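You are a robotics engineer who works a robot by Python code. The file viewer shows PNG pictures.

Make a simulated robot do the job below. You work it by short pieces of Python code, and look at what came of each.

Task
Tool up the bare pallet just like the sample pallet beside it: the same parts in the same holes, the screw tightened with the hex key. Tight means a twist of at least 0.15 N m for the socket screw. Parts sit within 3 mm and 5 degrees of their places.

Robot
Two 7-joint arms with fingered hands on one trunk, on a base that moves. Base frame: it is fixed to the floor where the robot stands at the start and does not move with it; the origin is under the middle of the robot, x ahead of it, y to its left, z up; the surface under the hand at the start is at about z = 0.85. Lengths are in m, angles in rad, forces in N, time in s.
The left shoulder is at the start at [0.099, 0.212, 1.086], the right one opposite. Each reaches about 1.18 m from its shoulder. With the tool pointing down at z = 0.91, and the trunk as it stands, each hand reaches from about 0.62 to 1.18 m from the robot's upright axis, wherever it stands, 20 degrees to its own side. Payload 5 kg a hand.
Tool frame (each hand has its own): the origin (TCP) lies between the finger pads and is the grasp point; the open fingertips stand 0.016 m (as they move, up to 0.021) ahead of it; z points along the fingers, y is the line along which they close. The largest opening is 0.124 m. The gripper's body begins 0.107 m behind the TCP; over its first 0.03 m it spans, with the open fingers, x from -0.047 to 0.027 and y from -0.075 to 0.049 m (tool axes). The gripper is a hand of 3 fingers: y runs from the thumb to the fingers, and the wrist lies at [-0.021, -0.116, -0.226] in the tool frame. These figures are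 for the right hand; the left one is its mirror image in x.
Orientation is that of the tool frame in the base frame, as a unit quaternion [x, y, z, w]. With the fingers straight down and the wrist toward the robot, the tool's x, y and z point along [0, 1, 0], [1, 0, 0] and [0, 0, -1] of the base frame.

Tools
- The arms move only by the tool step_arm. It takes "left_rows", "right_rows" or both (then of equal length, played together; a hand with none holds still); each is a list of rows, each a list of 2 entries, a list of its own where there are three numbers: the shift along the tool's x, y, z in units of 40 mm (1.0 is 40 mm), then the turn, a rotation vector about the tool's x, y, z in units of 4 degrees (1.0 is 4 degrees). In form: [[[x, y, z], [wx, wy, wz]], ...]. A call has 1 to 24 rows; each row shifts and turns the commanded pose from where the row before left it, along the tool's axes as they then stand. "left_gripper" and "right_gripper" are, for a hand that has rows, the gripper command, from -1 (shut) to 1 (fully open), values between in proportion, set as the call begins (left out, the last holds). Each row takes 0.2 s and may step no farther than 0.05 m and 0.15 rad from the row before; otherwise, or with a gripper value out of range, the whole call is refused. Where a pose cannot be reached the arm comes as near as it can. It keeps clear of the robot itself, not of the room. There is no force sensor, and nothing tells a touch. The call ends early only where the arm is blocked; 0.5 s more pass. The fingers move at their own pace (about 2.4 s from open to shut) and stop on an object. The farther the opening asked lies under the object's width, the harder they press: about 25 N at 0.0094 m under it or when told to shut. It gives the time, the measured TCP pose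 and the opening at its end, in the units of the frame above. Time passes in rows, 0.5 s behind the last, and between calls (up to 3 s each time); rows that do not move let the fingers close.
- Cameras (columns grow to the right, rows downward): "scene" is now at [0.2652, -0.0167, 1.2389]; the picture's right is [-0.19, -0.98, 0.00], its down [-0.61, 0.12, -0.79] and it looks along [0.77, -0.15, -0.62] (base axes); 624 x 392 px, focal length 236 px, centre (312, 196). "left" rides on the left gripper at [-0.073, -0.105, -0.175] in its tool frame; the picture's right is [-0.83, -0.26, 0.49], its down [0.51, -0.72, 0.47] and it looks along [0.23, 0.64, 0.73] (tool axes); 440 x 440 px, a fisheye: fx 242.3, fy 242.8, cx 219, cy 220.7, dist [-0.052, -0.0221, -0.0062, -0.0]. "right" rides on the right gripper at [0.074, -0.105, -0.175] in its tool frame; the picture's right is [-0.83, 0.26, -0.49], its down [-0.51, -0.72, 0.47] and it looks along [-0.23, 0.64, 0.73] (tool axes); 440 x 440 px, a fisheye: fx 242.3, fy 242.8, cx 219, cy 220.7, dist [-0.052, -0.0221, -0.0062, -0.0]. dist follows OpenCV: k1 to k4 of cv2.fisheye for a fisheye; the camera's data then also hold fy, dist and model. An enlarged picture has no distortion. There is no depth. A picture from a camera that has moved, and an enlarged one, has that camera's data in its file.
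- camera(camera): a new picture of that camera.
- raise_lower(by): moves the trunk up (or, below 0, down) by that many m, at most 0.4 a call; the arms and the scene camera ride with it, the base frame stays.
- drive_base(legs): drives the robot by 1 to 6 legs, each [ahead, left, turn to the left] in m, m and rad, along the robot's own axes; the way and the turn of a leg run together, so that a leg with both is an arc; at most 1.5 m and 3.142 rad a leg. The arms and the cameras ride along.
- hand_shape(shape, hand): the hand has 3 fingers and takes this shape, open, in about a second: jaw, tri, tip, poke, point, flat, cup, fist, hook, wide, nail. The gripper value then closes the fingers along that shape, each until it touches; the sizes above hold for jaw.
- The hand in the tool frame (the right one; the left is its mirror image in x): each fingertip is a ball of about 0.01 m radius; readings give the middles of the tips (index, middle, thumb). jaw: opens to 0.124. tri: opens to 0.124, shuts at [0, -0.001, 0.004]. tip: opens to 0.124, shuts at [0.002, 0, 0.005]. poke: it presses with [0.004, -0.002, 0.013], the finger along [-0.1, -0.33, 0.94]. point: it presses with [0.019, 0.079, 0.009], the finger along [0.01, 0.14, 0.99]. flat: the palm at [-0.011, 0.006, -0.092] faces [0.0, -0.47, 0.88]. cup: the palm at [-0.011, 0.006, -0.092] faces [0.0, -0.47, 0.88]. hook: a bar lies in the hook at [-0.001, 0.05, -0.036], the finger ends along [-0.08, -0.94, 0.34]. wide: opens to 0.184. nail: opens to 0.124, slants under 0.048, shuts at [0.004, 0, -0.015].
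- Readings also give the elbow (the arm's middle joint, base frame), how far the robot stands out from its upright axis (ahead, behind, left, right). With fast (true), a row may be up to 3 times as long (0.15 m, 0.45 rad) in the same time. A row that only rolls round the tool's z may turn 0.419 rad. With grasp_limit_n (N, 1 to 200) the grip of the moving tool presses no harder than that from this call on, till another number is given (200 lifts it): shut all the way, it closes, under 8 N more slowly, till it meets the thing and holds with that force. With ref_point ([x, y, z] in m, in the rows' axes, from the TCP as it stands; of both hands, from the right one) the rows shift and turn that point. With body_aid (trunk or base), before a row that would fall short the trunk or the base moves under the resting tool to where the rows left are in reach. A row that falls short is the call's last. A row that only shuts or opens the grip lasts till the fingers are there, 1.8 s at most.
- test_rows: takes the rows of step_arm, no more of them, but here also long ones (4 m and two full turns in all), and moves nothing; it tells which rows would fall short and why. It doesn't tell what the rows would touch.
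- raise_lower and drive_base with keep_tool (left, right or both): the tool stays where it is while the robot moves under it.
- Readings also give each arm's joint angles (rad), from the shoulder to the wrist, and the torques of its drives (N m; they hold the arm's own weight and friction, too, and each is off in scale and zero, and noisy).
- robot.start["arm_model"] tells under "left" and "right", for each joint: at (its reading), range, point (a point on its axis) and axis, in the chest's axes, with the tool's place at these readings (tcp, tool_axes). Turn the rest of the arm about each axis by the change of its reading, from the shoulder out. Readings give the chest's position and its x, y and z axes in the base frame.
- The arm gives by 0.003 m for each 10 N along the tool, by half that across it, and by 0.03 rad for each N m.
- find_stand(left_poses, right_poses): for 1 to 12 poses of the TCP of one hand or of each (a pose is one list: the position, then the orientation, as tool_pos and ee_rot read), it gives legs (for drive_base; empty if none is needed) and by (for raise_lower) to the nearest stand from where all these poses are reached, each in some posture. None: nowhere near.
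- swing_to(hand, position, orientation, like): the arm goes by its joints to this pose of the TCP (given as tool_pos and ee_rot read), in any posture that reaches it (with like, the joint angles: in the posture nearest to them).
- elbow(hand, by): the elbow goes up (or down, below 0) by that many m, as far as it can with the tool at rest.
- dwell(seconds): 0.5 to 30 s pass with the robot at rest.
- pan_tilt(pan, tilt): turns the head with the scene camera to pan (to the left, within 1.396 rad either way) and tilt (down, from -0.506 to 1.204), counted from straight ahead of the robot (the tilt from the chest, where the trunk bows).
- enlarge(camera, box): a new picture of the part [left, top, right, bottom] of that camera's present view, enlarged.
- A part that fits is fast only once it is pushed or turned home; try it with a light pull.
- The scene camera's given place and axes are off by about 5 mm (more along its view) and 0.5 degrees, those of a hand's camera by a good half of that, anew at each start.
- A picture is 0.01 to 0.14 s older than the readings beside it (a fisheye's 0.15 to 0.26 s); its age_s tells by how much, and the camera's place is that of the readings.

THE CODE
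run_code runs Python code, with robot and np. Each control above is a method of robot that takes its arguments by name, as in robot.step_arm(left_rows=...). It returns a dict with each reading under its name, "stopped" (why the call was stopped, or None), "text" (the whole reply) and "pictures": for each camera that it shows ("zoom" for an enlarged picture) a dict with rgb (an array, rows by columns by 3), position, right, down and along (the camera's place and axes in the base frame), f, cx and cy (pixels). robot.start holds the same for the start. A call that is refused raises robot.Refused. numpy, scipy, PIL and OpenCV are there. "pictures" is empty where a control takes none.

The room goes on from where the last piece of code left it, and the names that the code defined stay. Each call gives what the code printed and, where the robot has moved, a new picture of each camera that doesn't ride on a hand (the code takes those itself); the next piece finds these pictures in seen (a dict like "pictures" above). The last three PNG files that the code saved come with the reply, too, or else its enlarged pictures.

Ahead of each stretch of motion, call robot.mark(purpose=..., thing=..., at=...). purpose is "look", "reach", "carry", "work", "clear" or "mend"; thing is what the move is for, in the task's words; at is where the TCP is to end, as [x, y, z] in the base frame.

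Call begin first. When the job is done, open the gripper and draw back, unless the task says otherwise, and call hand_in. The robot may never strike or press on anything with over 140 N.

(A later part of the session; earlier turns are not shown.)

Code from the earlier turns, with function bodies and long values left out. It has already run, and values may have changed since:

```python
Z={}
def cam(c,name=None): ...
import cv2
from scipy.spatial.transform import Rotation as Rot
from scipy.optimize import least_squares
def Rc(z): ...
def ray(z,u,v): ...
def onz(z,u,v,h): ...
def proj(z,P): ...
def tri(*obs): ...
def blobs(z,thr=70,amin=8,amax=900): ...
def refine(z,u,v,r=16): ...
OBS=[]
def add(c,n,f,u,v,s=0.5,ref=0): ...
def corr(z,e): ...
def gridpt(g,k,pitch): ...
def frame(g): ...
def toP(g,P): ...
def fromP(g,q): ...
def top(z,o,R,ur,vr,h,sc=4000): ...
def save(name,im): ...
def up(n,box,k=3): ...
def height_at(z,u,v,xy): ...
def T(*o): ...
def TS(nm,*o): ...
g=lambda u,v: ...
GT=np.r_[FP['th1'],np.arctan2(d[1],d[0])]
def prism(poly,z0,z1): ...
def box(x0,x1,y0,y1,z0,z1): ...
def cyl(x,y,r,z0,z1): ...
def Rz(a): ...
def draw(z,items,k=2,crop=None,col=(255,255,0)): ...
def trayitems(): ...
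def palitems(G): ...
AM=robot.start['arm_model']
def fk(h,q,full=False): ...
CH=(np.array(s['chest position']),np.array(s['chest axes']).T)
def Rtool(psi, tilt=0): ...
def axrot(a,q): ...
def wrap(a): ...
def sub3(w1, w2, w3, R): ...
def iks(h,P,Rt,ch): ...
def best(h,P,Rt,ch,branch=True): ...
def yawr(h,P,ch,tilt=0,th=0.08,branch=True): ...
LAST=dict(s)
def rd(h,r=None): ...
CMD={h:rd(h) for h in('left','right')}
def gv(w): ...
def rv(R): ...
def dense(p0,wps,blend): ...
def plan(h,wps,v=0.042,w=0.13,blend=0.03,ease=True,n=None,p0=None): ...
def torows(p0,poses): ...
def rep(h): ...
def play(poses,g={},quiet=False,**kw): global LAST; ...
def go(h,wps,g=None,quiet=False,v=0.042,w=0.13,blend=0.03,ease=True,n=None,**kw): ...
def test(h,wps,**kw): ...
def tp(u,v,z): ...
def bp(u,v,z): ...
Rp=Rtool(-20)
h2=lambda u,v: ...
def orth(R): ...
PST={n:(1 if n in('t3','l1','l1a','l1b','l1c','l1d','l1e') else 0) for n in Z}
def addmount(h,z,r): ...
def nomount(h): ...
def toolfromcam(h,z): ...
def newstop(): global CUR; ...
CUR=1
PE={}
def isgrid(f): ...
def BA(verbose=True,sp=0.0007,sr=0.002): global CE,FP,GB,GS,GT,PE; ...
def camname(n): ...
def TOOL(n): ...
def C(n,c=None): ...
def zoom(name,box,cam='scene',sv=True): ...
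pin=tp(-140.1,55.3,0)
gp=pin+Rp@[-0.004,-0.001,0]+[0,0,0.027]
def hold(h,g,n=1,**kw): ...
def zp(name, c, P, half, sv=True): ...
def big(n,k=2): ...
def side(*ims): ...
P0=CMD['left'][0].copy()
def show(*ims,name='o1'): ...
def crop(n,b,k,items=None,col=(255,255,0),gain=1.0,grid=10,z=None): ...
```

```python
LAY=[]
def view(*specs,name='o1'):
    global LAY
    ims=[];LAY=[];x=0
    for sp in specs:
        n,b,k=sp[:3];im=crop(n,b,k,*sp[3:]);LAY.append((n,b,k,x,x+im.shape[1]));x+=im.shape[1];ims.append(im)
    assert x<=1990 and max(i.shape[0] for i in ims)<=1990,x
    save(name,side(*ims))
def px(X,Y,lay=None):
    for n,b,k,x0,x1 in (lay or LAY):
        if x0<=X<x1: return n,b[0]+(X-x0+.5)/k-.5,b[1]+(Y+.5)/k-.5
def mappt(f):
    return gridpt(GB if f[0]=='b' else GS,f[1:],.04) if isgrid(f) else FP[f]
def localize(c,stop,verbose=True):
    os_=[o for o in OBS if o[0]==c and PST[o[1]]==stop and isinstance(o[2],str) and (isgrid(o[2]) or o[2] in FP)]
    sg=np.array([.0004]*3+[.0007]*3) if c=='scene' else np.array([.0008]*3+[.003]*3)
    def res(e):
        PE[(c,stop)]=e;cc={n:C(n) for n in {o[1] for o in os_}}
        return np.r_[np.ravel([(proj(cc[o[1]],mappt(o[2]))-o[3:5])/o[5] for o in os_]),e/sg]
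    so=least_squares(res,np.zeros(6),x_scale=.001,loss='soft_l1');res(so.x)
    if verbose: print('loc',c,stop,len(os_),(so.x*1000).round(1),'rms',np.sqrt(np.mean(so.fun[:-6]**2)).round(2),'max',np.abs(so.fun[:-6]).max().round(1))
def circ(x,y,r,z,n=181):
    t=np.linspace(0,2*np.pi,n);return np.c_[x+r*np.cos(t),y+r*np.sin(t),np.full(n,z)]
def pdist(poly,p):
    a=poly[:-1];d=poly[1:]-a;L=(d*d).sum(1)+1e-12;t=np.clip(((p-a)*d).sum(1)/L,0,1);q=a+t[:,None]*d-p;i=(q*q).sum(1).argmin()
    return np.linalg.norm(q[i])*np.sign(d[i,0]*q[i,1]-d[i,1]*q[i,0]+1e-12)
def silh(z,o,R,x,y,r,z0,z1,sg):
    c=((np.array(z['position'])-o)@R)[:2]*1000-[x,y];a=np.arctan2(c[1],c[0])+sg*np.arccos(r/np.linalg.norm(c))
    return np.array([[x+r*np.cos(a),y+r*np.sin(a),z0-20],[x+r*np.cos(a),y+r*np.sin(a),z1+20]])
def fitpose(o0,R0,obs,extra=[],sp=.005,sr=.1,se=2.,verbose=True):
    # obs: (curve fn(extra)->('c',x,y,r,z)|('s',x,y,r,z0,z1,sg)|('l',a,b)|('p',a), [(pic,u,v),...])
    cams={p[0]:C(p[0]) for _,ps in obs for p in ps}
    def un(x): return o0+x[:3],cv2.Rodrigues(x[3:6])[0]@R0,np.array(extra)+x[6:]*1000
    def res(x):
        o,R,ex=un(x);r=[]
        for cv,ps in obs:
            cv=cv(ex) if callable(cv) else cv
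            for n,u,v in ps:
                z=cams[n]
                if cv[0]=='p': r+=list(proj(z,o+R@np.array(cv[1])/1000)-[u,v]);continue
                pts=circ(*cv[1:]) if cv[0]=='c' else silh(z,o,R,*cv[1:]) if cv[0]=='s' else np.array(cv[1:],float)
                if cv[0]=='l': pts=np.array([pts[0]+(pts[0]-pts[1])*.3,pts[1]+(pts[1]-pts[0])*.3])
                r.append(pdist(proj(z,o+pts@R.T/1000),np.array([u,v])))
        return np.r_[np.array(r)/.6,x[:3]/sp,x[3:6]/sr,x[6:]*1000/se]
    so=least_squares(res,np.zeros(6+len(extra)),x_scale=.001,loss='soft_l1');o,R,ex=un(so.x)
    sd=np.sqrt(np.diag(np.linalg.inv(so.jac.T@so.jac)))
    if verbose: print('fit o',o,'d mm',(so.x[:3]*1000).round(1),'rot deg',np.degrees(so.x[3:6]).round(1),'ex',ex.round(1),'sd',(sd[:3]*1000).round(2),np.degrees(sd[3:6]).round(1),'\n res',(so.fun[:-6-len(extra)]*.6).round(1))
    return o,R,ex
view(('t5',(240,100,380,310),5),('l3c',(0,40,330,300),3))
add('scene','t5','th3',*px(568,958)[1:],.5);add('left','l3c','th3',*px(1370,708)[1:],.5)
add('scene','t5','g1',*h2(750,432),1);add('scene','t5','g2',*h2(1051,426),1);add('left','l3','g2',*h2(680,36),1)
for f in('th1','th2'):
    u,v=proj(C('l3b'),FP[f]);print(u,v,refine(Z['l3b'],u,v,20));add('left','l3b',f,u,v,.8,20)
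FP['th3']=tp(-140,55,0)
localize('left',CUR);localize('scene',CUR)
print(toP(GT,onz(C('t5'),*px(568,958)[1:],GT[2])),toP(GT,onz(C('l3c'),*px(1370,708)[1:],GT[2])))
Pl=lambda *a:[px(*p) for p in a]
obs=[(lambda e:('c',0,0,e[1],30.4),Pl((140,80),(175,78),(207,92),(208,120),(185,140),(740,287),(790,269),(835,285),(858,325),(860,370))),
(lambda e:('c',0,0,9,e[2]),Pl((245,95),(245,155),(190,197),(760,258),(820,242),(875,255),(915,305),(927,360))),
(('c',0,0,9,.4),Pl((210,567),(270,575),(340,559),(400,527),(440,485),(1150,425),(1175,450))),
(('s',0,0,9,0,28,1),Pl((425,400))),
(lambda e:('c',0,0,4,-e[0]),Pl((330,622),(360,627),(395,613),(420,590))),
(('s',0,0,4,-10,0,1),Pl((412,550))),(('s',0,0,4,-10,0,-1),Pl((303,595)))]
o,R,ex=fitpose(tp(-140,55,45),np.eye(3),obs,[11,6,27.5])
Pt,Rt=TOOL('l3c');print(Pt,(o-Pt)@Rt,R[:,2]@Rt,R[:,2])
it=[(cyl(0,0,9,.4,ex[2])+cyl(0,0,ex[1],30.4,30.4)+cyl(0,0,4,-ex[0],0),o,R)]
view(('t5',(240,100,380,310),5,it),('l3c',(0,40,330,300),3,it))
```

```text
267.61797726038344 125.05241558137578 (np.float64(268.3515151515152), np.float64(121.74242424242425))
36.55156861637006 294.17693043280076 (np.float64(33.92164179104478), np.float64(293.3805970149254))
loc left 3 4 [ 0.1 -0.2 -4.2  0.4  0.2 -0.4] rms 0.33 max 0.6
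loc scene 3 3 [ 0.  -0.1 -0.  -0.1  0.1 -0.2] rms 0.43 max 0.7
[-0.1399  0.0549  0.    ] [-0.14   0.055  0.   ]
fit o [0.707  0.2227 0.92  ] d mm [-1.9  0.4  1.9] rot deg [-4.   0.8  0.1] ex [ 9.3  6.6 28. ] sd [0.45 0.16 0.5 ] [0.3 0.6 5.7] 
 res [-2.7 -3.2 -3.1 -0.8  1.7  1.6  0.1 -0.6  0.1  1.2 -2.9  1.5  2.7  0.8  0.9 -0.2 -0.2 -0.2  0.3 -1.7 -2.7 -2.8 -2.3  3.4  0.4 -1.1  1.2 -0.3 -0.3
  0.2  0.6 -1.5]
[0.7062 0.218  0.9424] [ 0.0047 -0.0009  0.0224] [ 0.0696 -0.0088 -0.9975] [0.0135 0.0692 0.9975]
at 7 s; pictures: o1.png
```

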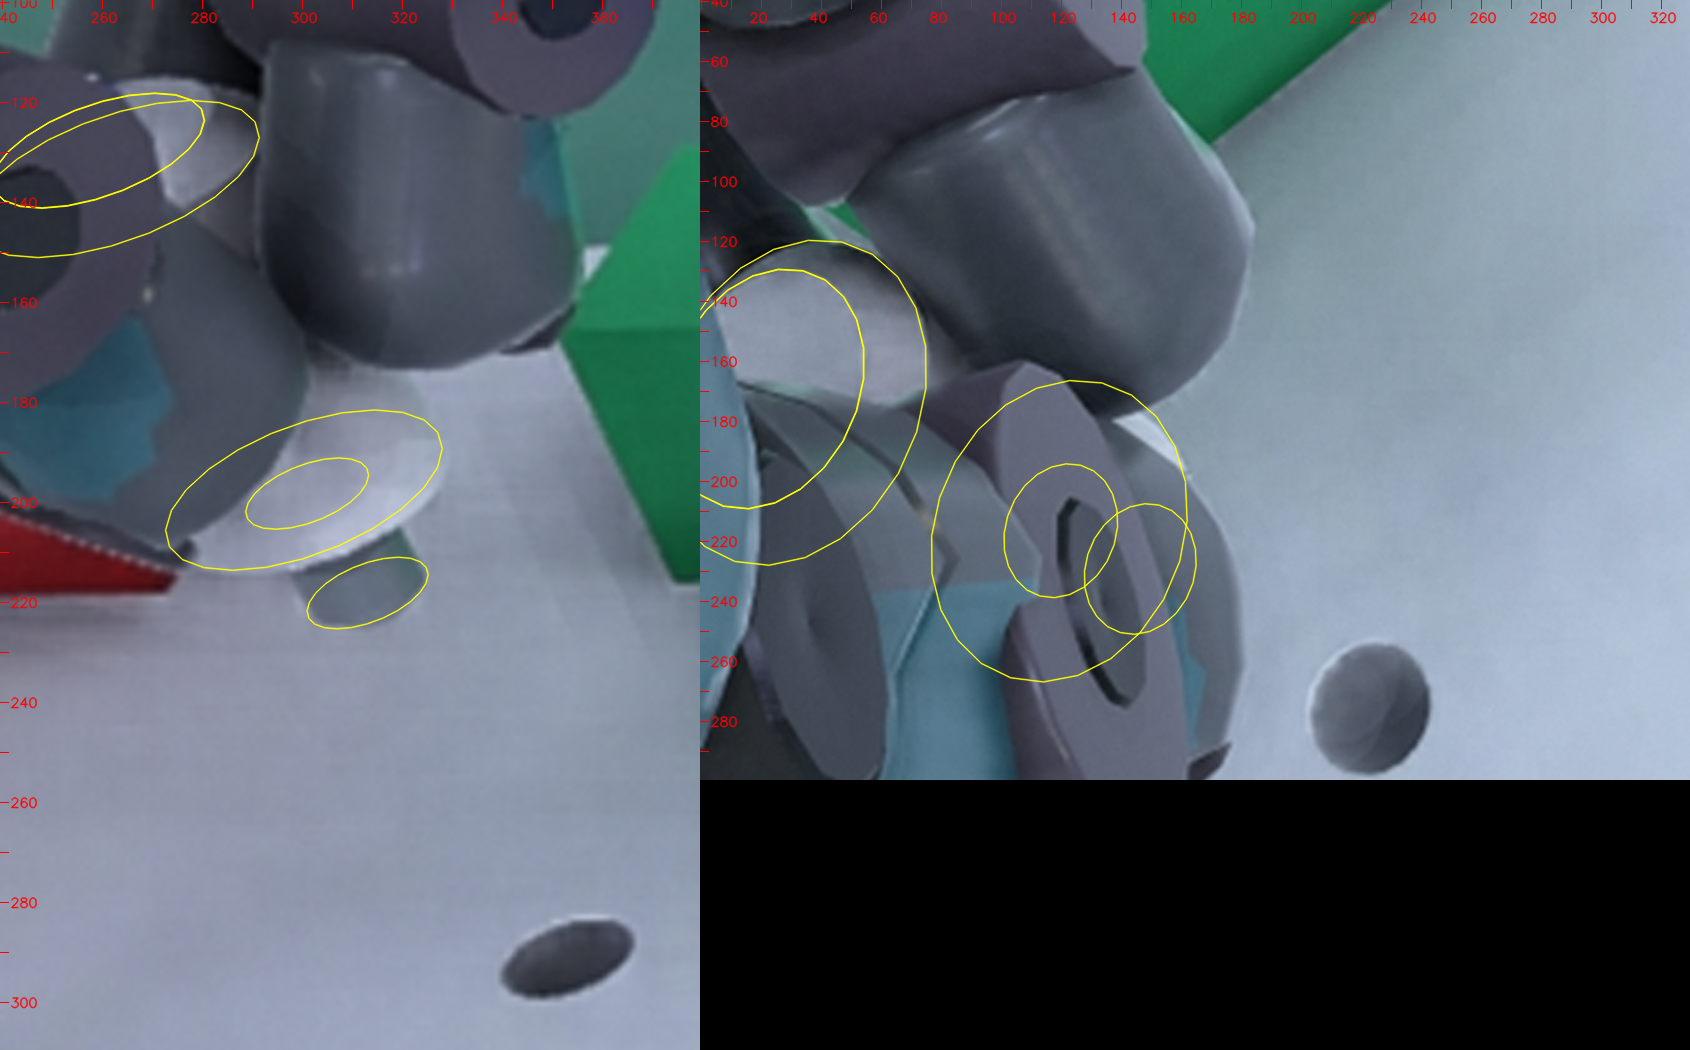

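```python
r=robot.camera(camera='left');print({k:v for k,v in r.items() if k not in('pictures',)})
z=zoom('l3d',[205,240,280,315],'left',False);print(z['age_s'],z['position'],Z['l3c']['position'],Z['l3']['position'])
print(refine(z,223,275,30),refine(Z['l3c'],223,275,30))
u,v=refine(Z['l3'],277,260,28);print(onz(C('l3'),u,v,GT[2]),onz(C('l3c'),*refine(Z['l3c'],223,275,30),GT[2]))
P,R=fk('left',LAST['left_joint angles']);print(CH[0]+CH[1]@P)
```

```text
{'stopped': None, 'text': 'taken', 'taken': ''}
0.239 [0.5816 0.1853 1.121 ] [0.5816 0.1853 1.121 ] [0.5816 0.1853 1.121 ]
(np.float64(223.56153279292556), np.float64(276.2247605011054)) (np.float64(223.57069219440353), np.float64(276.2120765832106))
[0.7089 0.2224 0.8731] [0.7087 0.2223 0.8731]
[0.7065 0.2166 0.943 ]
at 7 s; pictures: 053_zoom.png
```

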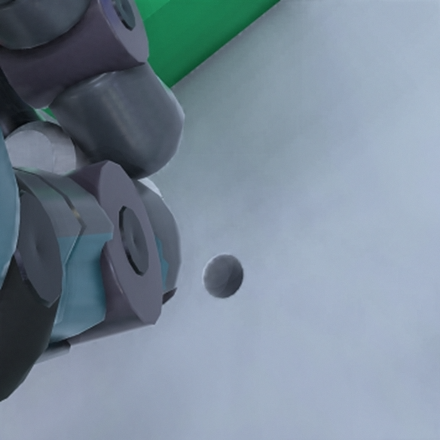

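```python
for dz in(-.003,-.002,-.001,0):
    PE[('left',CUR)][2]=dz
    o,R,ex=fitpose(tp(-140,55,45),np.eye(3),obs,[11,6,27.5])
    Pt,Rt=TOOL('l3c');print(dz,(o-Pt)@Rt,R[:,2]@Rt,R[:,2])
```

```text
fit o [0.7076 0.223  0.9197] d mm [-1.3  0.7  1.5] rot deg [-3.8  1.9  0.1] ex [ 9.3  6.5 28.1] sd [0.35 0.15 0.34] [0.3 0.6 5.7] 
 res [-2.2 -2.5 -2.  -0.2  1.4  0.8 -0.1 -0.4  0.1  0.9 -1.8  1.3  1.7  0.3  0.8 -0.  -0.2 -0.6 -0.2 -2.3 -3.2 -3.2 -2.4  3.   0.4 -1.   1.3 -0.3 -0.3
  0.2  0.4 -1.7]
-0.003 [ 0.0052 -0.0005  0.024 ] [ 0.0737  0.0107 -0.9972] [0.0332 0.0665 0.9972]
fit o [0.7082 0.2233 0.9194] d mm [-0.7  1.   1.2] rot deg [-3.7  2.7  0.3] ex [ 9.4  6.5 28.2] sd [0.3  0.13 0.29] [0.3 0.6 5.7] 
 res [-1.6 -1.8 -1.1  0.   1.   0.4 -0.1 -0.2  0.1  0.6 -0.9  1.   0.7 -0.   0.8  0.1 -0.3 -1.1 -0.8 -2.9 -3.7 -3.6 -2.6  2.5  0.3 -0.8  1.3 -0.4 -0.3
  0.2  0.3 -1.7]
-0.002 [ 0.0057 -0.      0.0253] [ 0.0768  0.0246 -0.9967] [0.0473 0.0647 0.9968]
fit o [0.7089 0.2236 0.9189] d mm [0.  1.2 0.8] rot deg [-3.7  3.4 -1.1] ex [ 9.4  6.5 28.2] sd [0.28 0.11 0.28] [0.3 0.6 5.8] 
 res [-1.2 -1.2 -0.1  0.3  0.8  0.  -0.2 -0.1  0.1  0.3 -0.2  1.   0.2 -0.6  0.6  0.1 -0.4 -1.4 -1.4 -3.5 -4.1 -3.8 -2.6  2.1  0.1 -0.4  1.2 -0.5 -0.3
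  0.3  0.5 -1.6]
-0.001 [0.0062 0.0006 0.0267] [ 0.0799  0.0368 -0.9961] [0.0599 0.0634 0.9962]
fit o [0.7096 0.2239 0.9183] d mm [0.8 1.6 0.2] rot deg [-3.6  4.4 -0.2] ex [ 9.3  6.5 28.1] sd [0.28 0.12 0.33] [0.3 0.6 5.7] 
 res [-1.2 -0.9  0.7  0.8  0.8 -0.5 -0.2  0.1  0.1  0.   0.2  1.3  0.  -1.5  0.1  0.2 -0.4 -1.6 -1.6 -3.7 -4.2 -3.7 -2.3  1.5 -0.1 -0.1  1.2 -0.5 -0.3
  0.3  0.5 -1.5]
0 [0.0067 0.0012 0.0283] [ 0.085   0.0534 -0.995 ] [0.0772 0.0625 0.9951]
at 7 s; pictures: none, as the robot has not moved
```

```python
PE[('left',CUR)][2]=-.0015
o,R,ex=fitpose(tp(-140,55,45),np.eye(3),obs,[11,6,27.5],verbose=False)
Pt,Rt=TOOL('l3c');CMD['left']=(Pt,Rt)
def align(a,b):
    v=np.cross(a,b);return Rot.from_rotvec(v/np.linalg.norm(v)*np.arccos(np.clip(a@b,-1,1))).as_matrix()
tipT=(o+R@[0,0,-.010]-Pt)@Rt;axT=R[:,2]@Rt
R1=Rtool(8);R1=align(R1@axT,np.array([0,0,1.]))@R1
P1=bp(40,0,9)-R1@tipT
print(best('left',P1,R1,CH))
wps=[(Pt+[-.01,-.03,.025],Rt),(P1+[.005,.03,.04],R1),(P1,R1)]
test('left',wps+[(P1-[0,0,.02],R1)])
def go(h,wps,g=None,quiet=False,v=0.042,w=0.13,blend=0.03,ease=True,n=None,settle=1,**kw):
    ps=plan(h,wps,v,w,blend,ease,n);ps+=[ps[-1]]*settle
    r=play({h:ps},{h:g},quiet,**kw);newstop();return r
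```

```text
(np.float64(-0.6139595585283999), array([-0.7562,  3.1796,  1.5606,  1.9192,  1.1693, -1.8775,  1.9952]), array([0.5689, 0.157 , 1.1733]))
every row is in reach
left fingertips at the last pose, as now bent (base frame): [[0.566, -0.259, 0.898], [0.571, -0.233, 0.899], [0.546, -0.252, 0.899]]
at 7 s; pictures: scene
```

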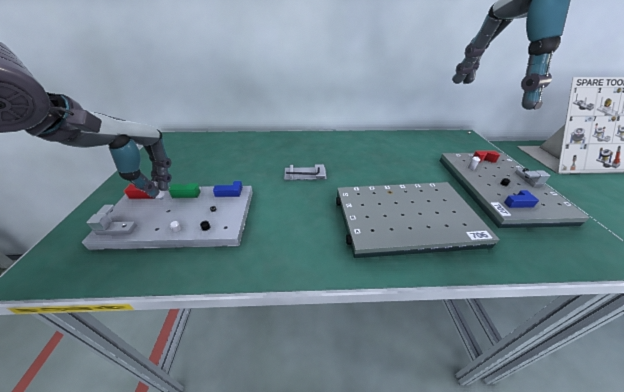

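```python
def best(h,P,Rt,ch=None,branch=True,zmin=0.97):
    r=iks(h,P,Rt,ch or CH)
    if r is None: return -9,None,None
    Q,E,mg=r
    ok=(E[:,2]>zmin)&(np.sign(Q[:,5])==np.sign(AM[h]['at'][5]) if branch else True)
    if not ok.any(): return -9,None,None
    i=np.argmax(np.where(ok,mg,-9));return round(mg[i],2),Q[i].round(2),E[i].round(2)
for psi in(8,0,-10,-20,-40,-70,-100):
    R1=Rtool(psi);R1=align(R1@axT,np.array([0,0,1.]))@R1
    print(psi,best('left',bp(40,0,0)-R1@tipT,R1))
```

```text
8 (np.float64(0.34), array([ 2.59, -0.06, -1.75,  1.92,  1.32, -1.65,  2.08]), array([0.54, 0.15, 1.26]))
0 (np.float64(0.37), array([ 2.54, -0.02, -1.72,  1.96,  1.23, -1.63,  1.96]), array([0.55, 0.17, 1.24]))
-10 (np.float64(0.42), array([ 2.54,  0.03, -1.72,  2.01,  1.18, -1.53,  1.82]), array([0.55, 0.19, 1.24]))
-20 (np.float64(0.47), array([ 2.43,  0.08, -1.64,  2.04,  1.08, -1.53,  1.63]), array([0.57, 0.22, 1.19]))
-40 (np.float64(0.43), array([ 2.12,  0.16, -1.39,  2.08,  0.93, -1.56,  1.13]), array([0.58, 0.25, 1.05]))
-70 (np.float64(0.46), array([ 1.96,  0.22, -1.23,  2.05,  1.08, -1.37,  0.49]), array([0.56, 0.28, 0.98]))
-100 (np.float64(0.59), array([ 1.93,  0.23, -1.18,  1.93,  1.44, -1.28, -0.16]), array([0.56, 0.29, 0.97]))
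at 7 s; pictures: none, as the robot has not moved
```

```python
R1=Rtool(0);R1=align(R1@axT,np.array([0,0,1.]))@R1
P1=bp(40,0,9)-R1@tipT
robot.mark(purpose='carry',thing='tall white pin',at=(P1-[0,0,.019]).tolist())
go('left',[(Pt+[-.01,-.03,.025],Rt),(P1+[.005,.03,.04],R1),(P1,R1)])
a2=bp(40,0,10)
zp('t6','scene',a2,33,False);zp('l4','left',a2+[0,0,.01],38,False);zp('r4','right',a2,45,False);addmount('left',Z['l4'],LAST);cam('left','l4f');PST['l4f']=CUR
view(('t6',(0,0,624,392),2));view(('l4',(0,0,440,440),2),('r4',(0,0,440,440),2),name='o2');view(('l4f',(0,0,440,440),2),name='o3')
```

```text
left t 10.2 pos [ 0.5573 -0.2498  0.9229] err mm [-2.4  2.3  1.1] rot err deg [ 0.22 -0.01 -0.32] w 0.004 stop None
  tips [[-0.0074, 0.0041, 0.0041], [0.0158, 0.0143, 0.0047], [-0.0006, -0.0122, 0.0033]] q [2.454, -0.007, -1.632, 1.963, 1.178, -1.735, 1.906] tau [37.43, 4.62, 16.13, -3.72, -1.16, -0.43, 0.17] elb [0.5643, 0.1716, 1.2051] chest [0.0826, 0.0, 1.1007]
at 10 s; pictures: scene, o1.png, o2.png, o3.png
```

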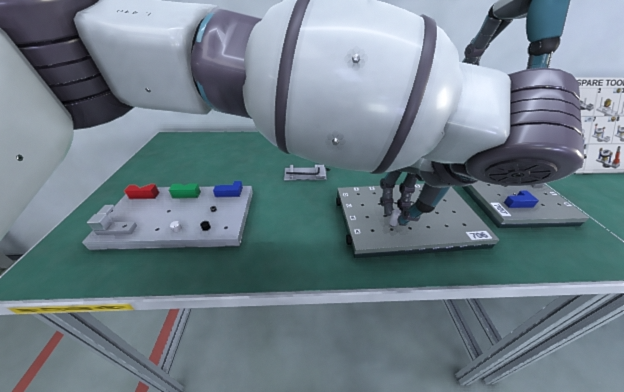

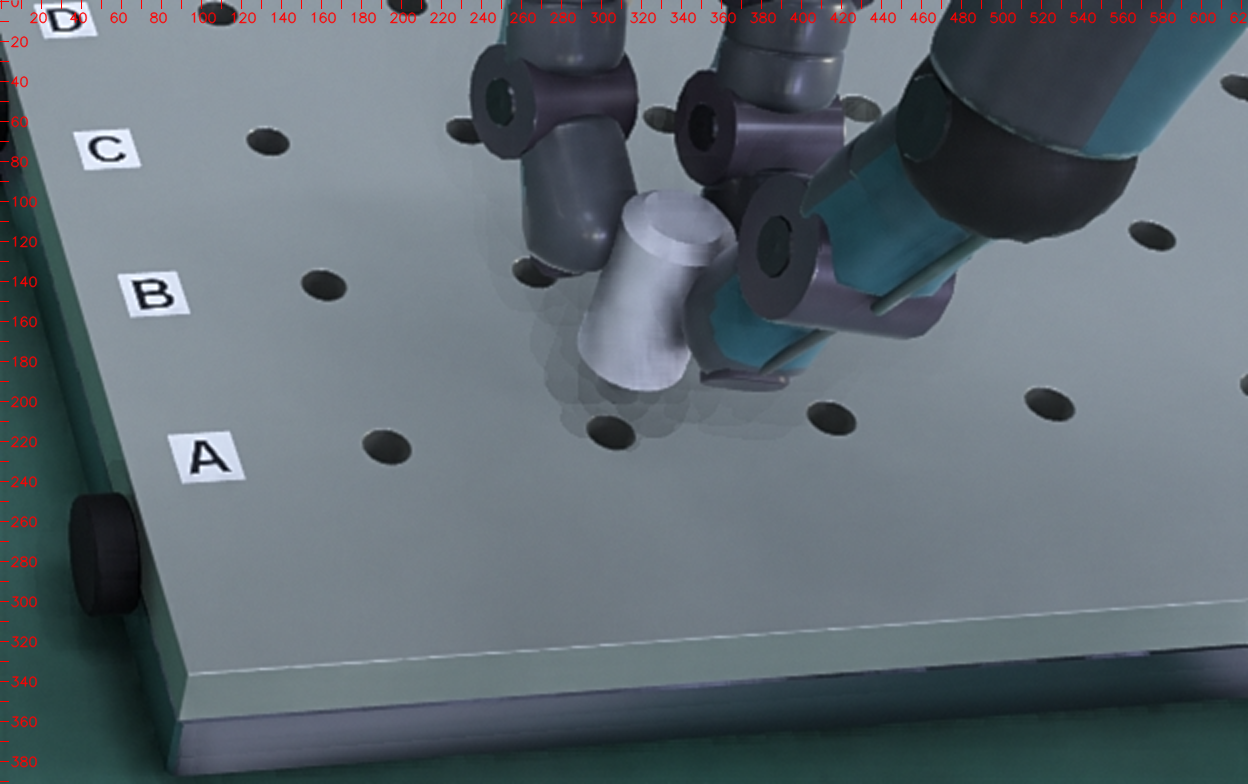

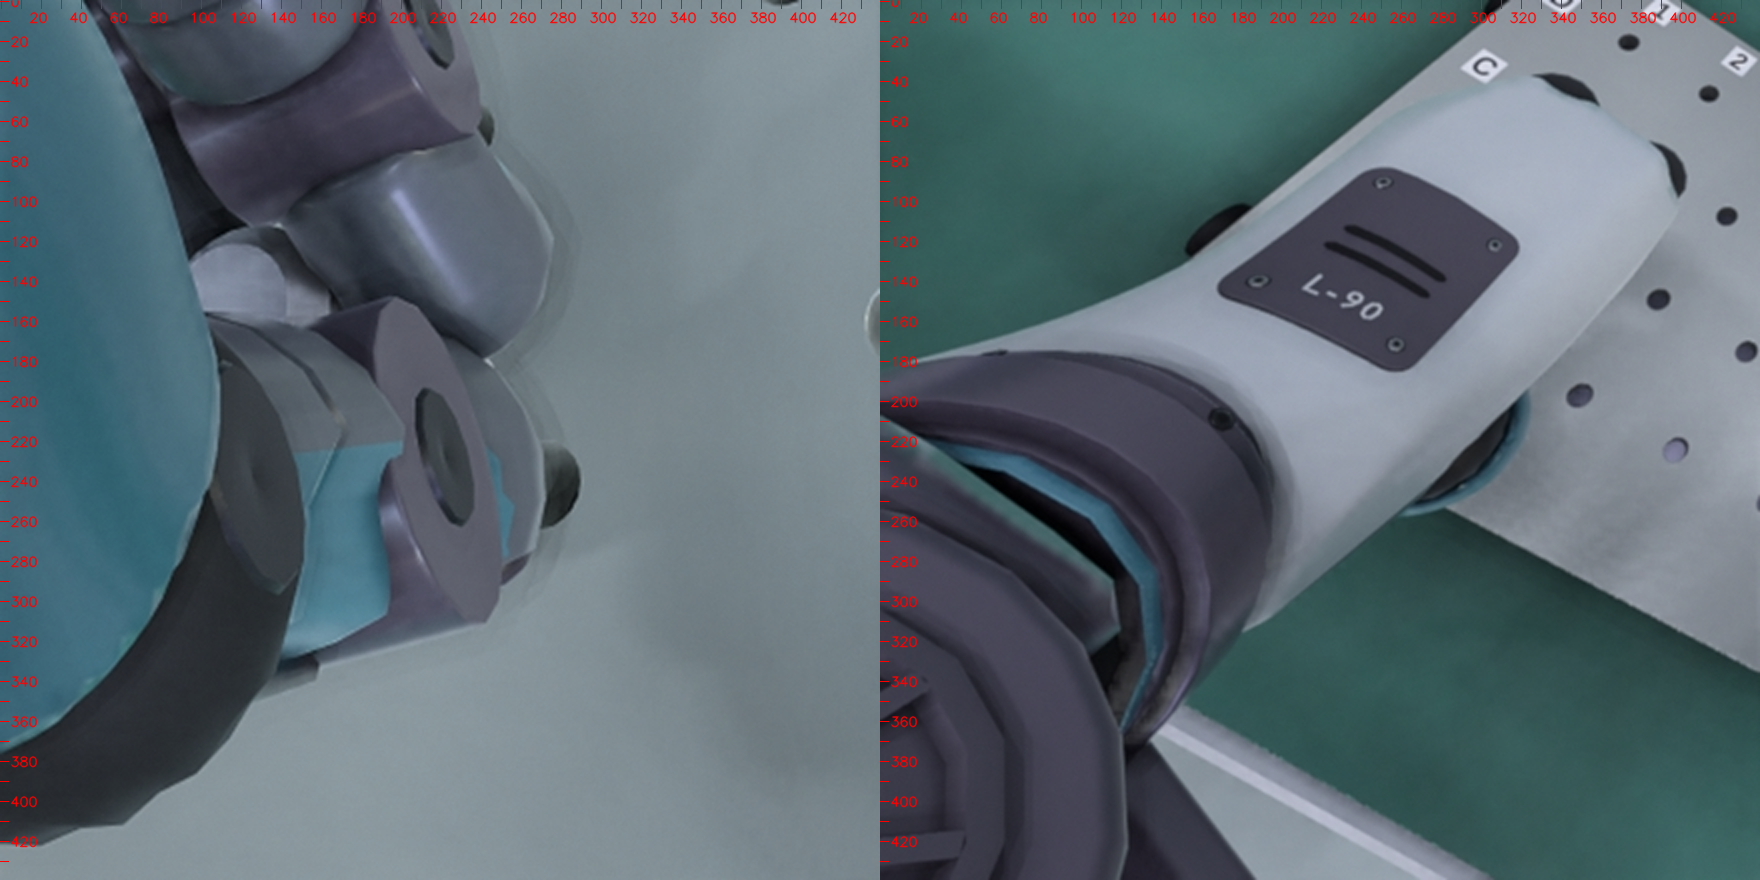

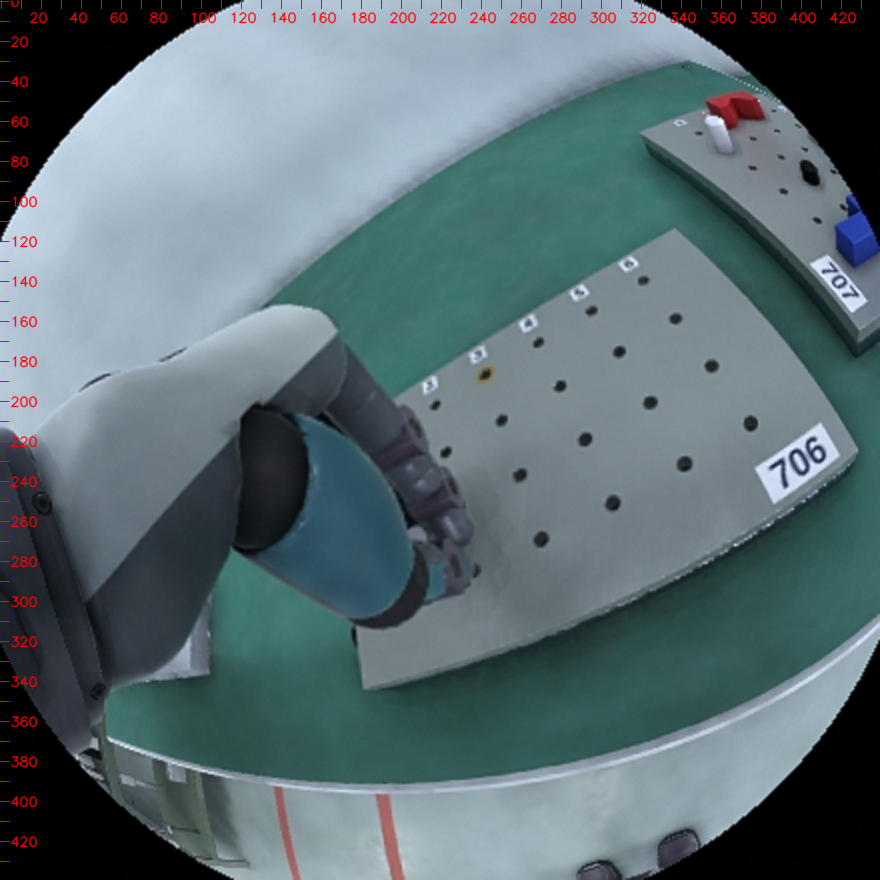

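```python
def holes(n,G='b',keys=None,rad=.0043,sig=.5,tol=None,verbose=False):
    z=C(n);g=cv2.cvtColor(z['rgb'],cv2.COLOR_RGB2GRAY).astype(np.float32);H,W=g.shape;cnt=[]
    g=cv2.GaussianBlur(g,(0,0),.7)
    fs=keys or [G+r+str(c) for r in'ABCD' for c in range(1,7)]
    t=np.linspace(0,2*np.pi,40,endpoint=False);cs=np.c_[np.cos(t),np.sin(t),0*t]
    for f in fs:
        P=mappt(f)
        if (P-z['position'])@z['along']<0.02: continue
        c=proj(z,P);E=proj(z,P+rad*cs)-c;r=np.linalg.norm(E,axis=1).max();T_=tol or r*1.2
        if not(r*1.5<c[0]<W-r*1.5 and r*1.5<c[1]<H-r*1.5): continue
        def sc(d):
            d=np.atleast_2d(d);a=(c+d[:,None]+E*1.18).astype(np.float32);b=(c+d[:,None]+E*.82).astype(np.float32)
            return cv2.remap(g,a[...,0],a[...,1],cv2.INTER_LINEAR,borderMode=cv2.BORDER_REPLICATE)-cv2.remap(g,b[...,0],b[...,1],cv2.INTER_LINEAR,borderMode=cv2.BORDER_REPLICATE)
        D=np.stack(np.meshgrid(*[np.arange(-T_,T_+.1,.7)]*2),-1).reshape(-1,2);S=sc(D);i=np.percentile(S,25,axis=1).argmax();c=c+D[i]
        if np.percentile(S[i],12)<8: continue
        for it in range(3):
            ss=np.linspace(.6,1.4,41);a=(c+E[:,None]*ss[None,:,None]).astype(np.float32);pr=cv2.remap(g,a[...,0],a[...,1],cv2.INTER_LINEAR,borderMode=cv2.BORDER_REPLICATE)
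            gr=np.maximum(np.diff(pr,axis=1),0)**3;sm=(gr*((ss[1:]+ss[:-1])/2)).sum(1)/(gr.sum(1)+1e-9)
            A=np.c_[np.cos(t),np.sin(t),np.ones_like(t)];k=np.linalg.lstsq(A,sm,rcond=None)[0];rs=(sm-A@k).std()
            c=c+k[0]*E[0]+k[1]*E[10]
        if rs>0.06 or abs(k[2]-1)>.2: continue
        OBS[:]=[o for o in OBS if not(o[1]==n and o[2]==f)]
        OBS.append((camname(n),n,f,c[0],c[1],sig));cnt.append((f,round(k[2]*rad*1000,2)) if verbose else f)
    print(n,cnt)
zoom('l4a',[235,170,345,280],'left',False);zoom('l4b',[290,125,400,235],'left',False);zoom('l4c',[200,160,290,250],'left',False)
zoom('t6b',[390,175,494,240],'scene',False)
for n in('l4a','l4b','l4c','t6','t6b'): holes(n,verbose=True)
localize('left',CUR);localize('scene',CUR)
view(('t6',(260,80,400,240),7),('l4',(70,80,220,200),5))
```

```text
l4a [('bA3', np.float64(4.11)), ('bA4', np.float64(4.14)), ('bB3', np.float64(4.11)), ('bB4', np.float64(4.13)), ('bB5', np.float64(4.15)), ('bC3', np.float64(4.08)), ('bC4', np.float64(4.11)), ('bC5', np.float64(4.13)), ('bD3', np.float64(4.07)), ('bD4', np.float64(4.08))]
l4b [('bA5', np.float64(4.12)), ('bA6', np.float64(4.13)), ('bB5', np.float64(4.1)), ('bB6', np.float64(4.11)), ('bC5', np.float64(4.09)), ('bC6', np.float64(4.11)), ('bD5', np.float64(4.08)), ('bD6', np.float64(4.09))]
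l4c [('bB3', np.float64(4.12)), ('bC2', np.float64(4.1)), ('bC3', np.float64(4.12)), ('bC4', np.float64(4.13)), ('bD2', np.float64(4.07)), ('bD3', np.float64(4.09)), ('bD4', np.float64(4.12))]
t6 [('bA1', np.float64(4.04)), ('bA2', np.float64(4.04)), ('bA3', np.float64(4.03)), ('bA4', np.float64(4.03)), ('bB1', np.float64(4.01)), ('bB5', np.float64(4.0)), ('bC1', np.float64(4.0))]
t6b [('bA3', np.float64(4.02)), ('bA4', np.float64(4.03)), ('bA5', np.float64(4.02)), ('bA6', np.float64(4.02)), ('bB5', np.float64(4.0)), ('bB6', np.float64(4.01)), ('bC6', np.float64(3.98))]
loc left 4 25 [ 1.8 -0.9 -0.3  0.5  9.   1.2] rms 0.19 max 0.4
loc scene 4 14 [ 0.1  0.1 -0.   0.  -0.1  0.1] rms 0.12 max 0.3
at 10 s; pictures: o1.png
```

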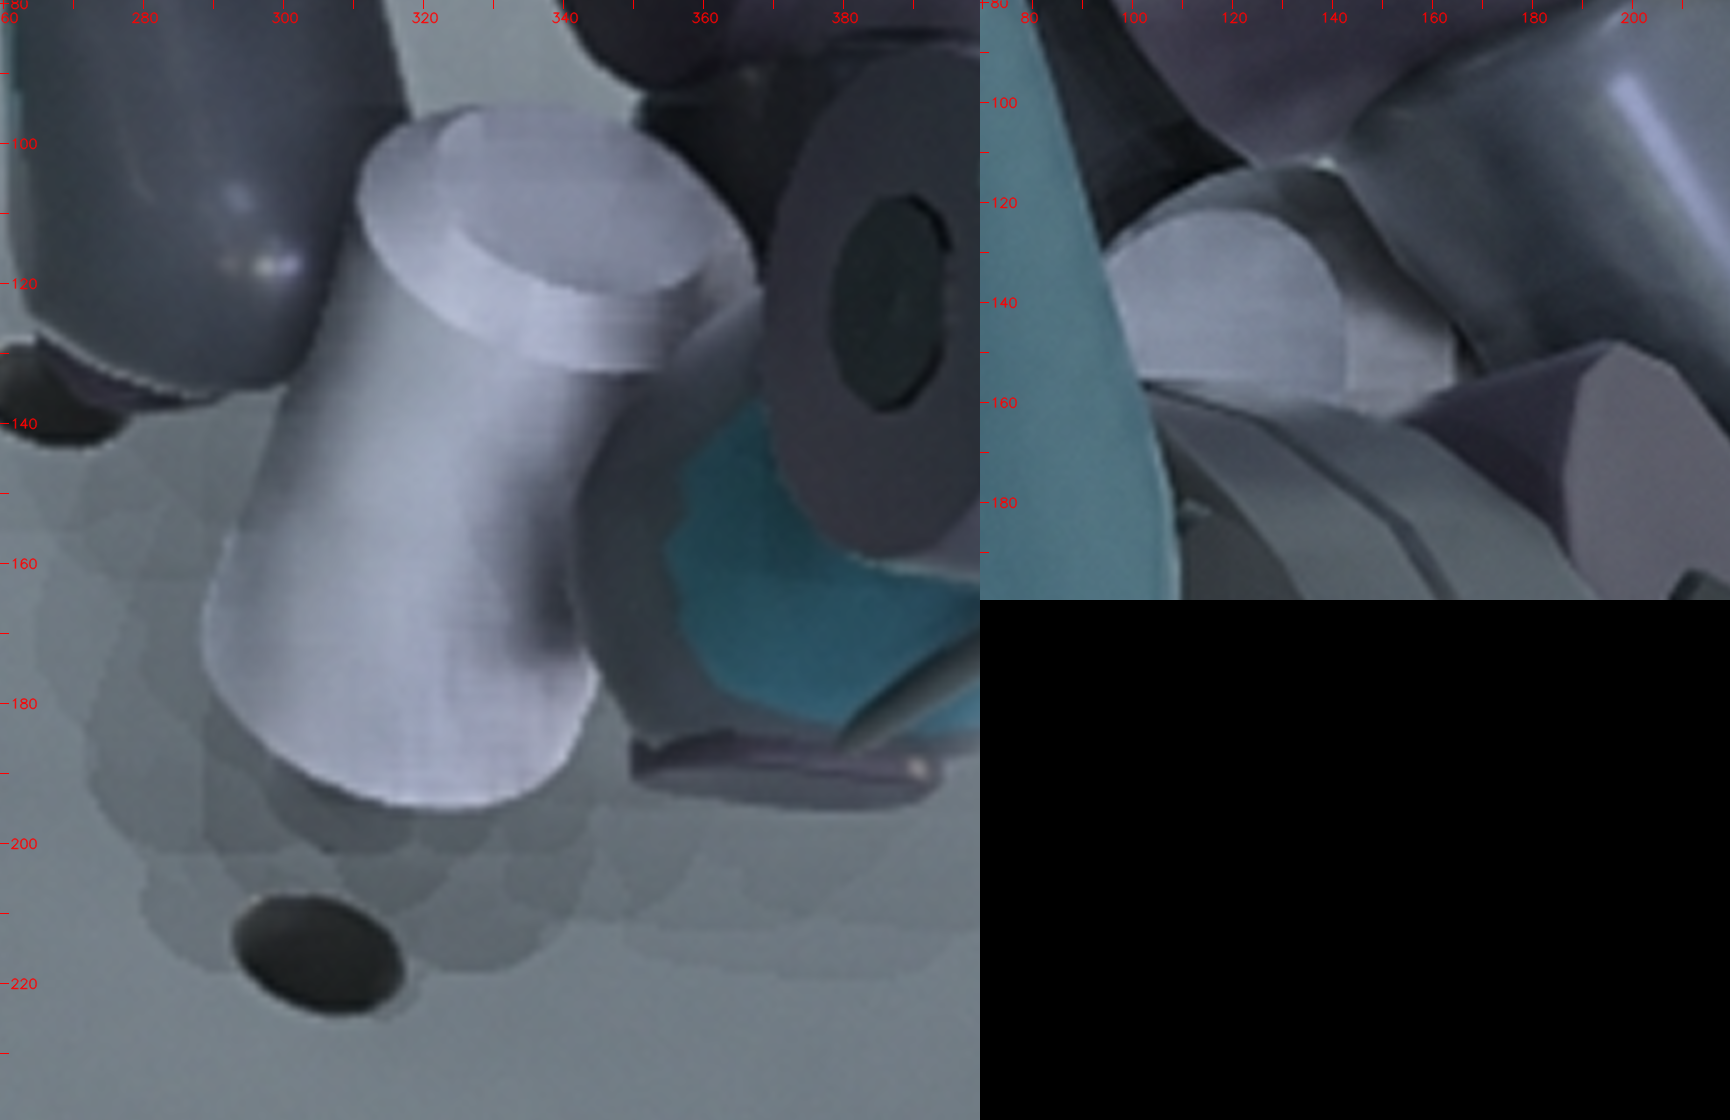

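```python
import time
OBS[:]=[o for o in OBS if not(o[0]=='left' and PST[o[1]]==3) and o[2]!='th3']
t0=time.time();BA(sp=.001,sr=.003);print(time.time()-t0)
obs=[(lambda e:('c',0,0,e[1],30),Pl((520,104),(440,150),(470,235),(540,277),(620,293),(700,265),(660,143),(1125,245),(1170,217),(1220,209),(1280,225),(1325,270),(1346,340))),
(lambda e:('c',0,0,9,e[2]),Pl((420,120),(358,185),(380,255),(450,325),(560,368),(630,372),(1200,182),(1250,169),(1453,360))),
(('c',0,0,9,0),Pl((203,650),(240,717),(320,775),(440,808),(530,785),(580,725))),
(('s',0,0,9,0,28,-1),Pl((280,410),(230,540))),
(lambda e:('c',0,0,4,-e[0]),Pl((272,800),(300,832),(350,852),(400,848),(417,820)))]
o,R,ex=fitpose(bp(40,0,19),np.eye(3),obs,[10,6.5,27.7])
Pt,Rt=TOOL('l4');print(Pt,(o-Pt)@Rt,R[:,2]@Rt,R[:,2],'tip',toP(GB,o+R@[0,0,-ex[0]/1000])*1000)
it=[(cyl(0,0,9,0,ex[2])+cyl(0,0,ex[1],30,30)+cyl(0,0,4,-ex[0],0),o,R),(cyl(0,0,4.2,0,0),bp(40,0,0),np.eye(3))]
view(('t6',(260,80,400,240),7,it),('l4',(70,80,320,300),4,it))
```

```text
cost 30.4 442 {'scene': array([-0.0029,  0.0019, -0.    , -0.0193,  0.0133, -0.002 ]), 'left': array([-0.0013,  0.0004,  0.0001,  0.0012,  0.0006, -0.0005]), 'right': array([-0.0006,  0.0024, -0.0087, -0.0014,  0.0024, -0.0042])}
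GB [ 0.5625 -0.2041  0.8778 -0.1049] GS [ 0.7737 -0.5823  0.8779 -1.7281] GT [ 0.6316  0.0927  0.8733 -0.1587]
('left', 0) [ 0.6  1.7 -0.   2.  -1.6  0.5];('left', 1) [-0.6 -0.4  0.3 -4.7 -0.8 -0. ];('left', 4) [-0.1 -0.1 -0.3 -0.   4.6  1.4];('right', 0) [-0.1  0.3  0.2 -1.2  0.2  1.5];('scene', 0) [-0.   0.1  0.1  0.1 -0.1  0. ];('scene', 1) [-0.  -0.  -0.1 -0.1  0.1 -0. ];('scene', 3) [-0.  -0.1 -0.1 -0.1  0.1 -0.1];('scene', 4) [ 0.1  0.1 -0.   0.  -0.1  0.1];
out []
3.5168797969818115
fit o [ 0.5577 -0.2422  0.8997] d mm [-0.6  1.7  2.9] rot deg [ 3.1  1.3 -0. ] ex [ 9.1  6.8 27.4] sd [0.48 0.39 0.2 ] [0.7 0.9 5.7] 
 res [ 1.   3.1  0.7 -0.1 -0.6 -0.3 -0.1 -0.6 -1.3 -0.8  0.   0.7  1.1  0.5  0.8  0.4 -0.9 -1.4 -1.2 -2.9 -2.6 -0.  -0.7 -1.6 -2.1 -2.4 -1.   0.1 -1.1
 -0.5  0.6 -0.  -0.2 -0.1  1.2]
[ 0.5581 -0.2508  0.9231] [ 0.0066 -0.0011  0.024 ] [ 0.0284  0.0501 -0.9983] [ 0.0226 -0.0545  0.9983] tip [37.935  -1.0355 12.797 ]
at 10 s; pictures: o1.png
```

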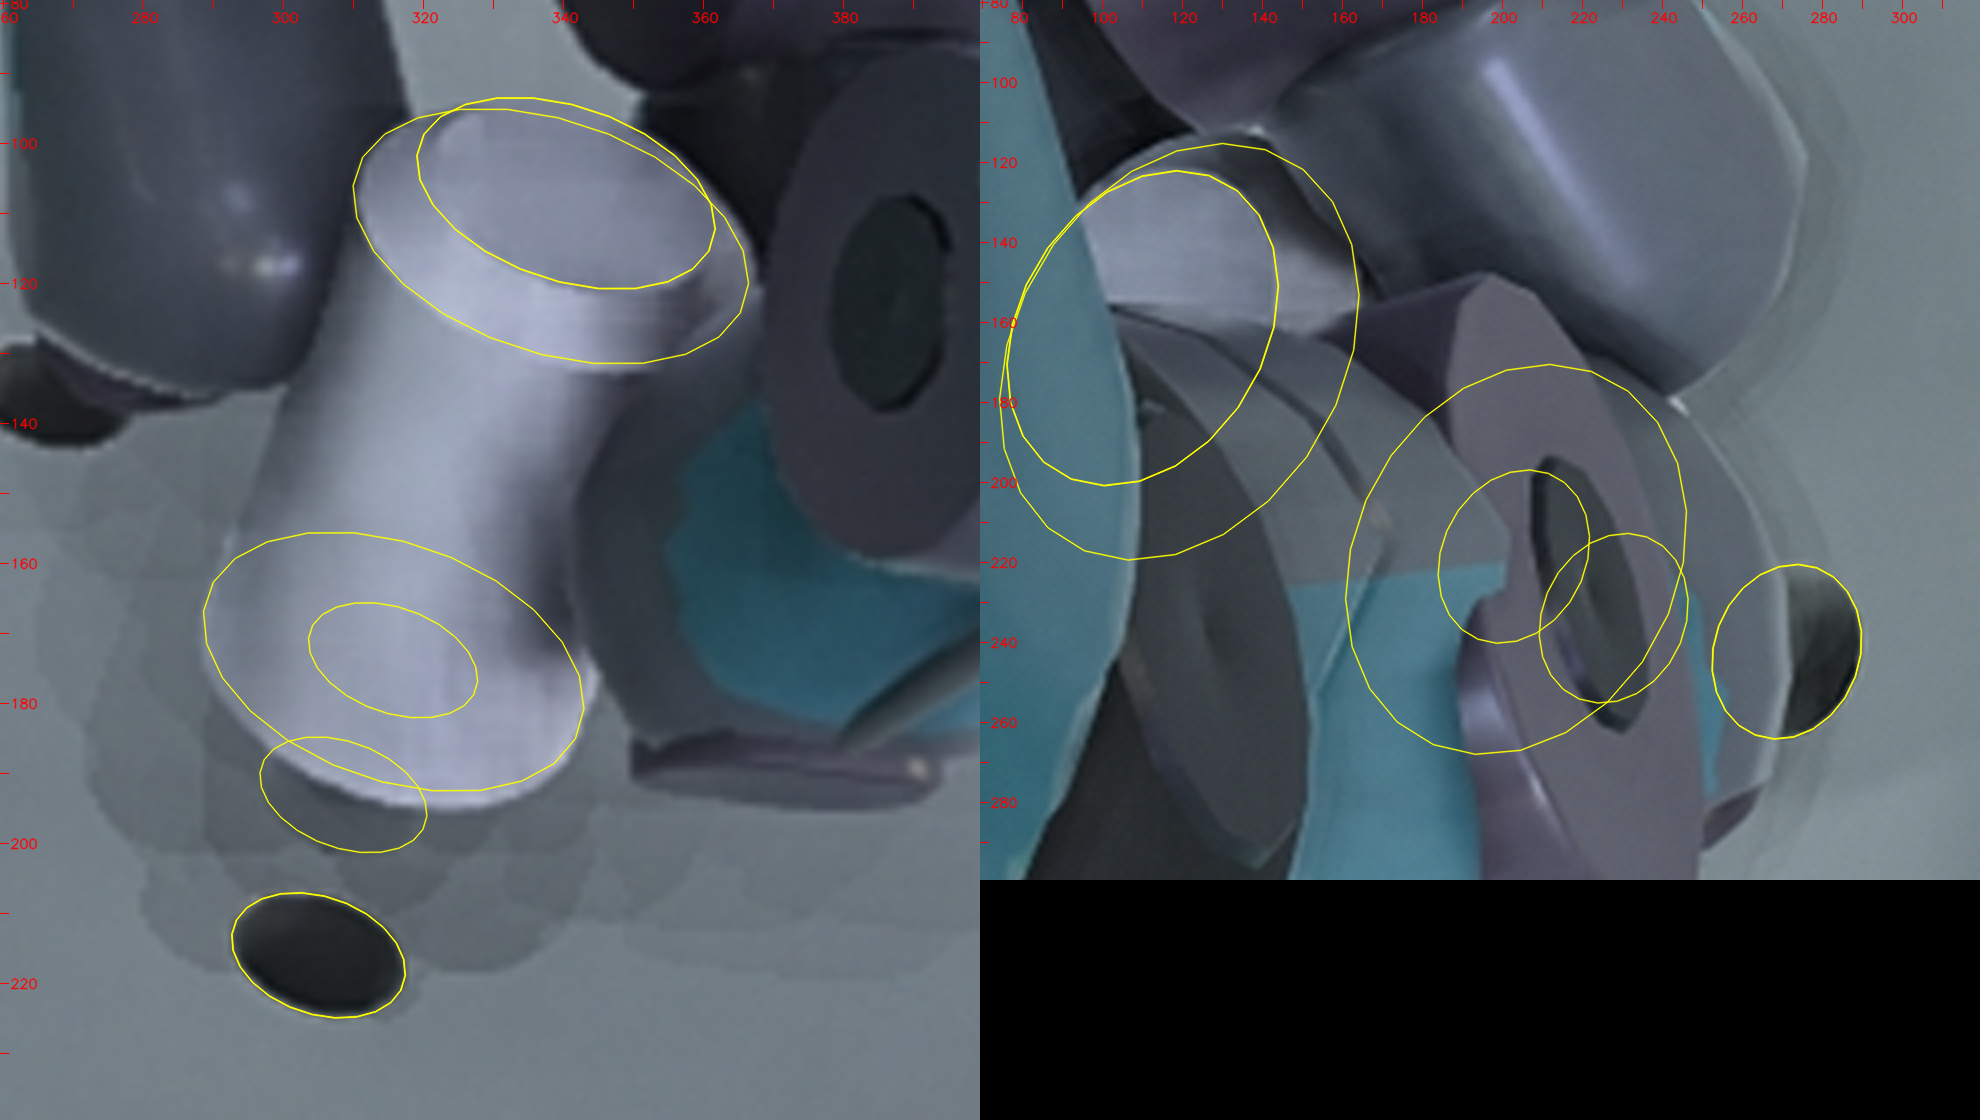

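```python
obs6=obs
view(('t3',(310,275,420,395),8),('l1a',(150,195,275,305),8))
```

```text
at 10 s; pictures: o1.png
```

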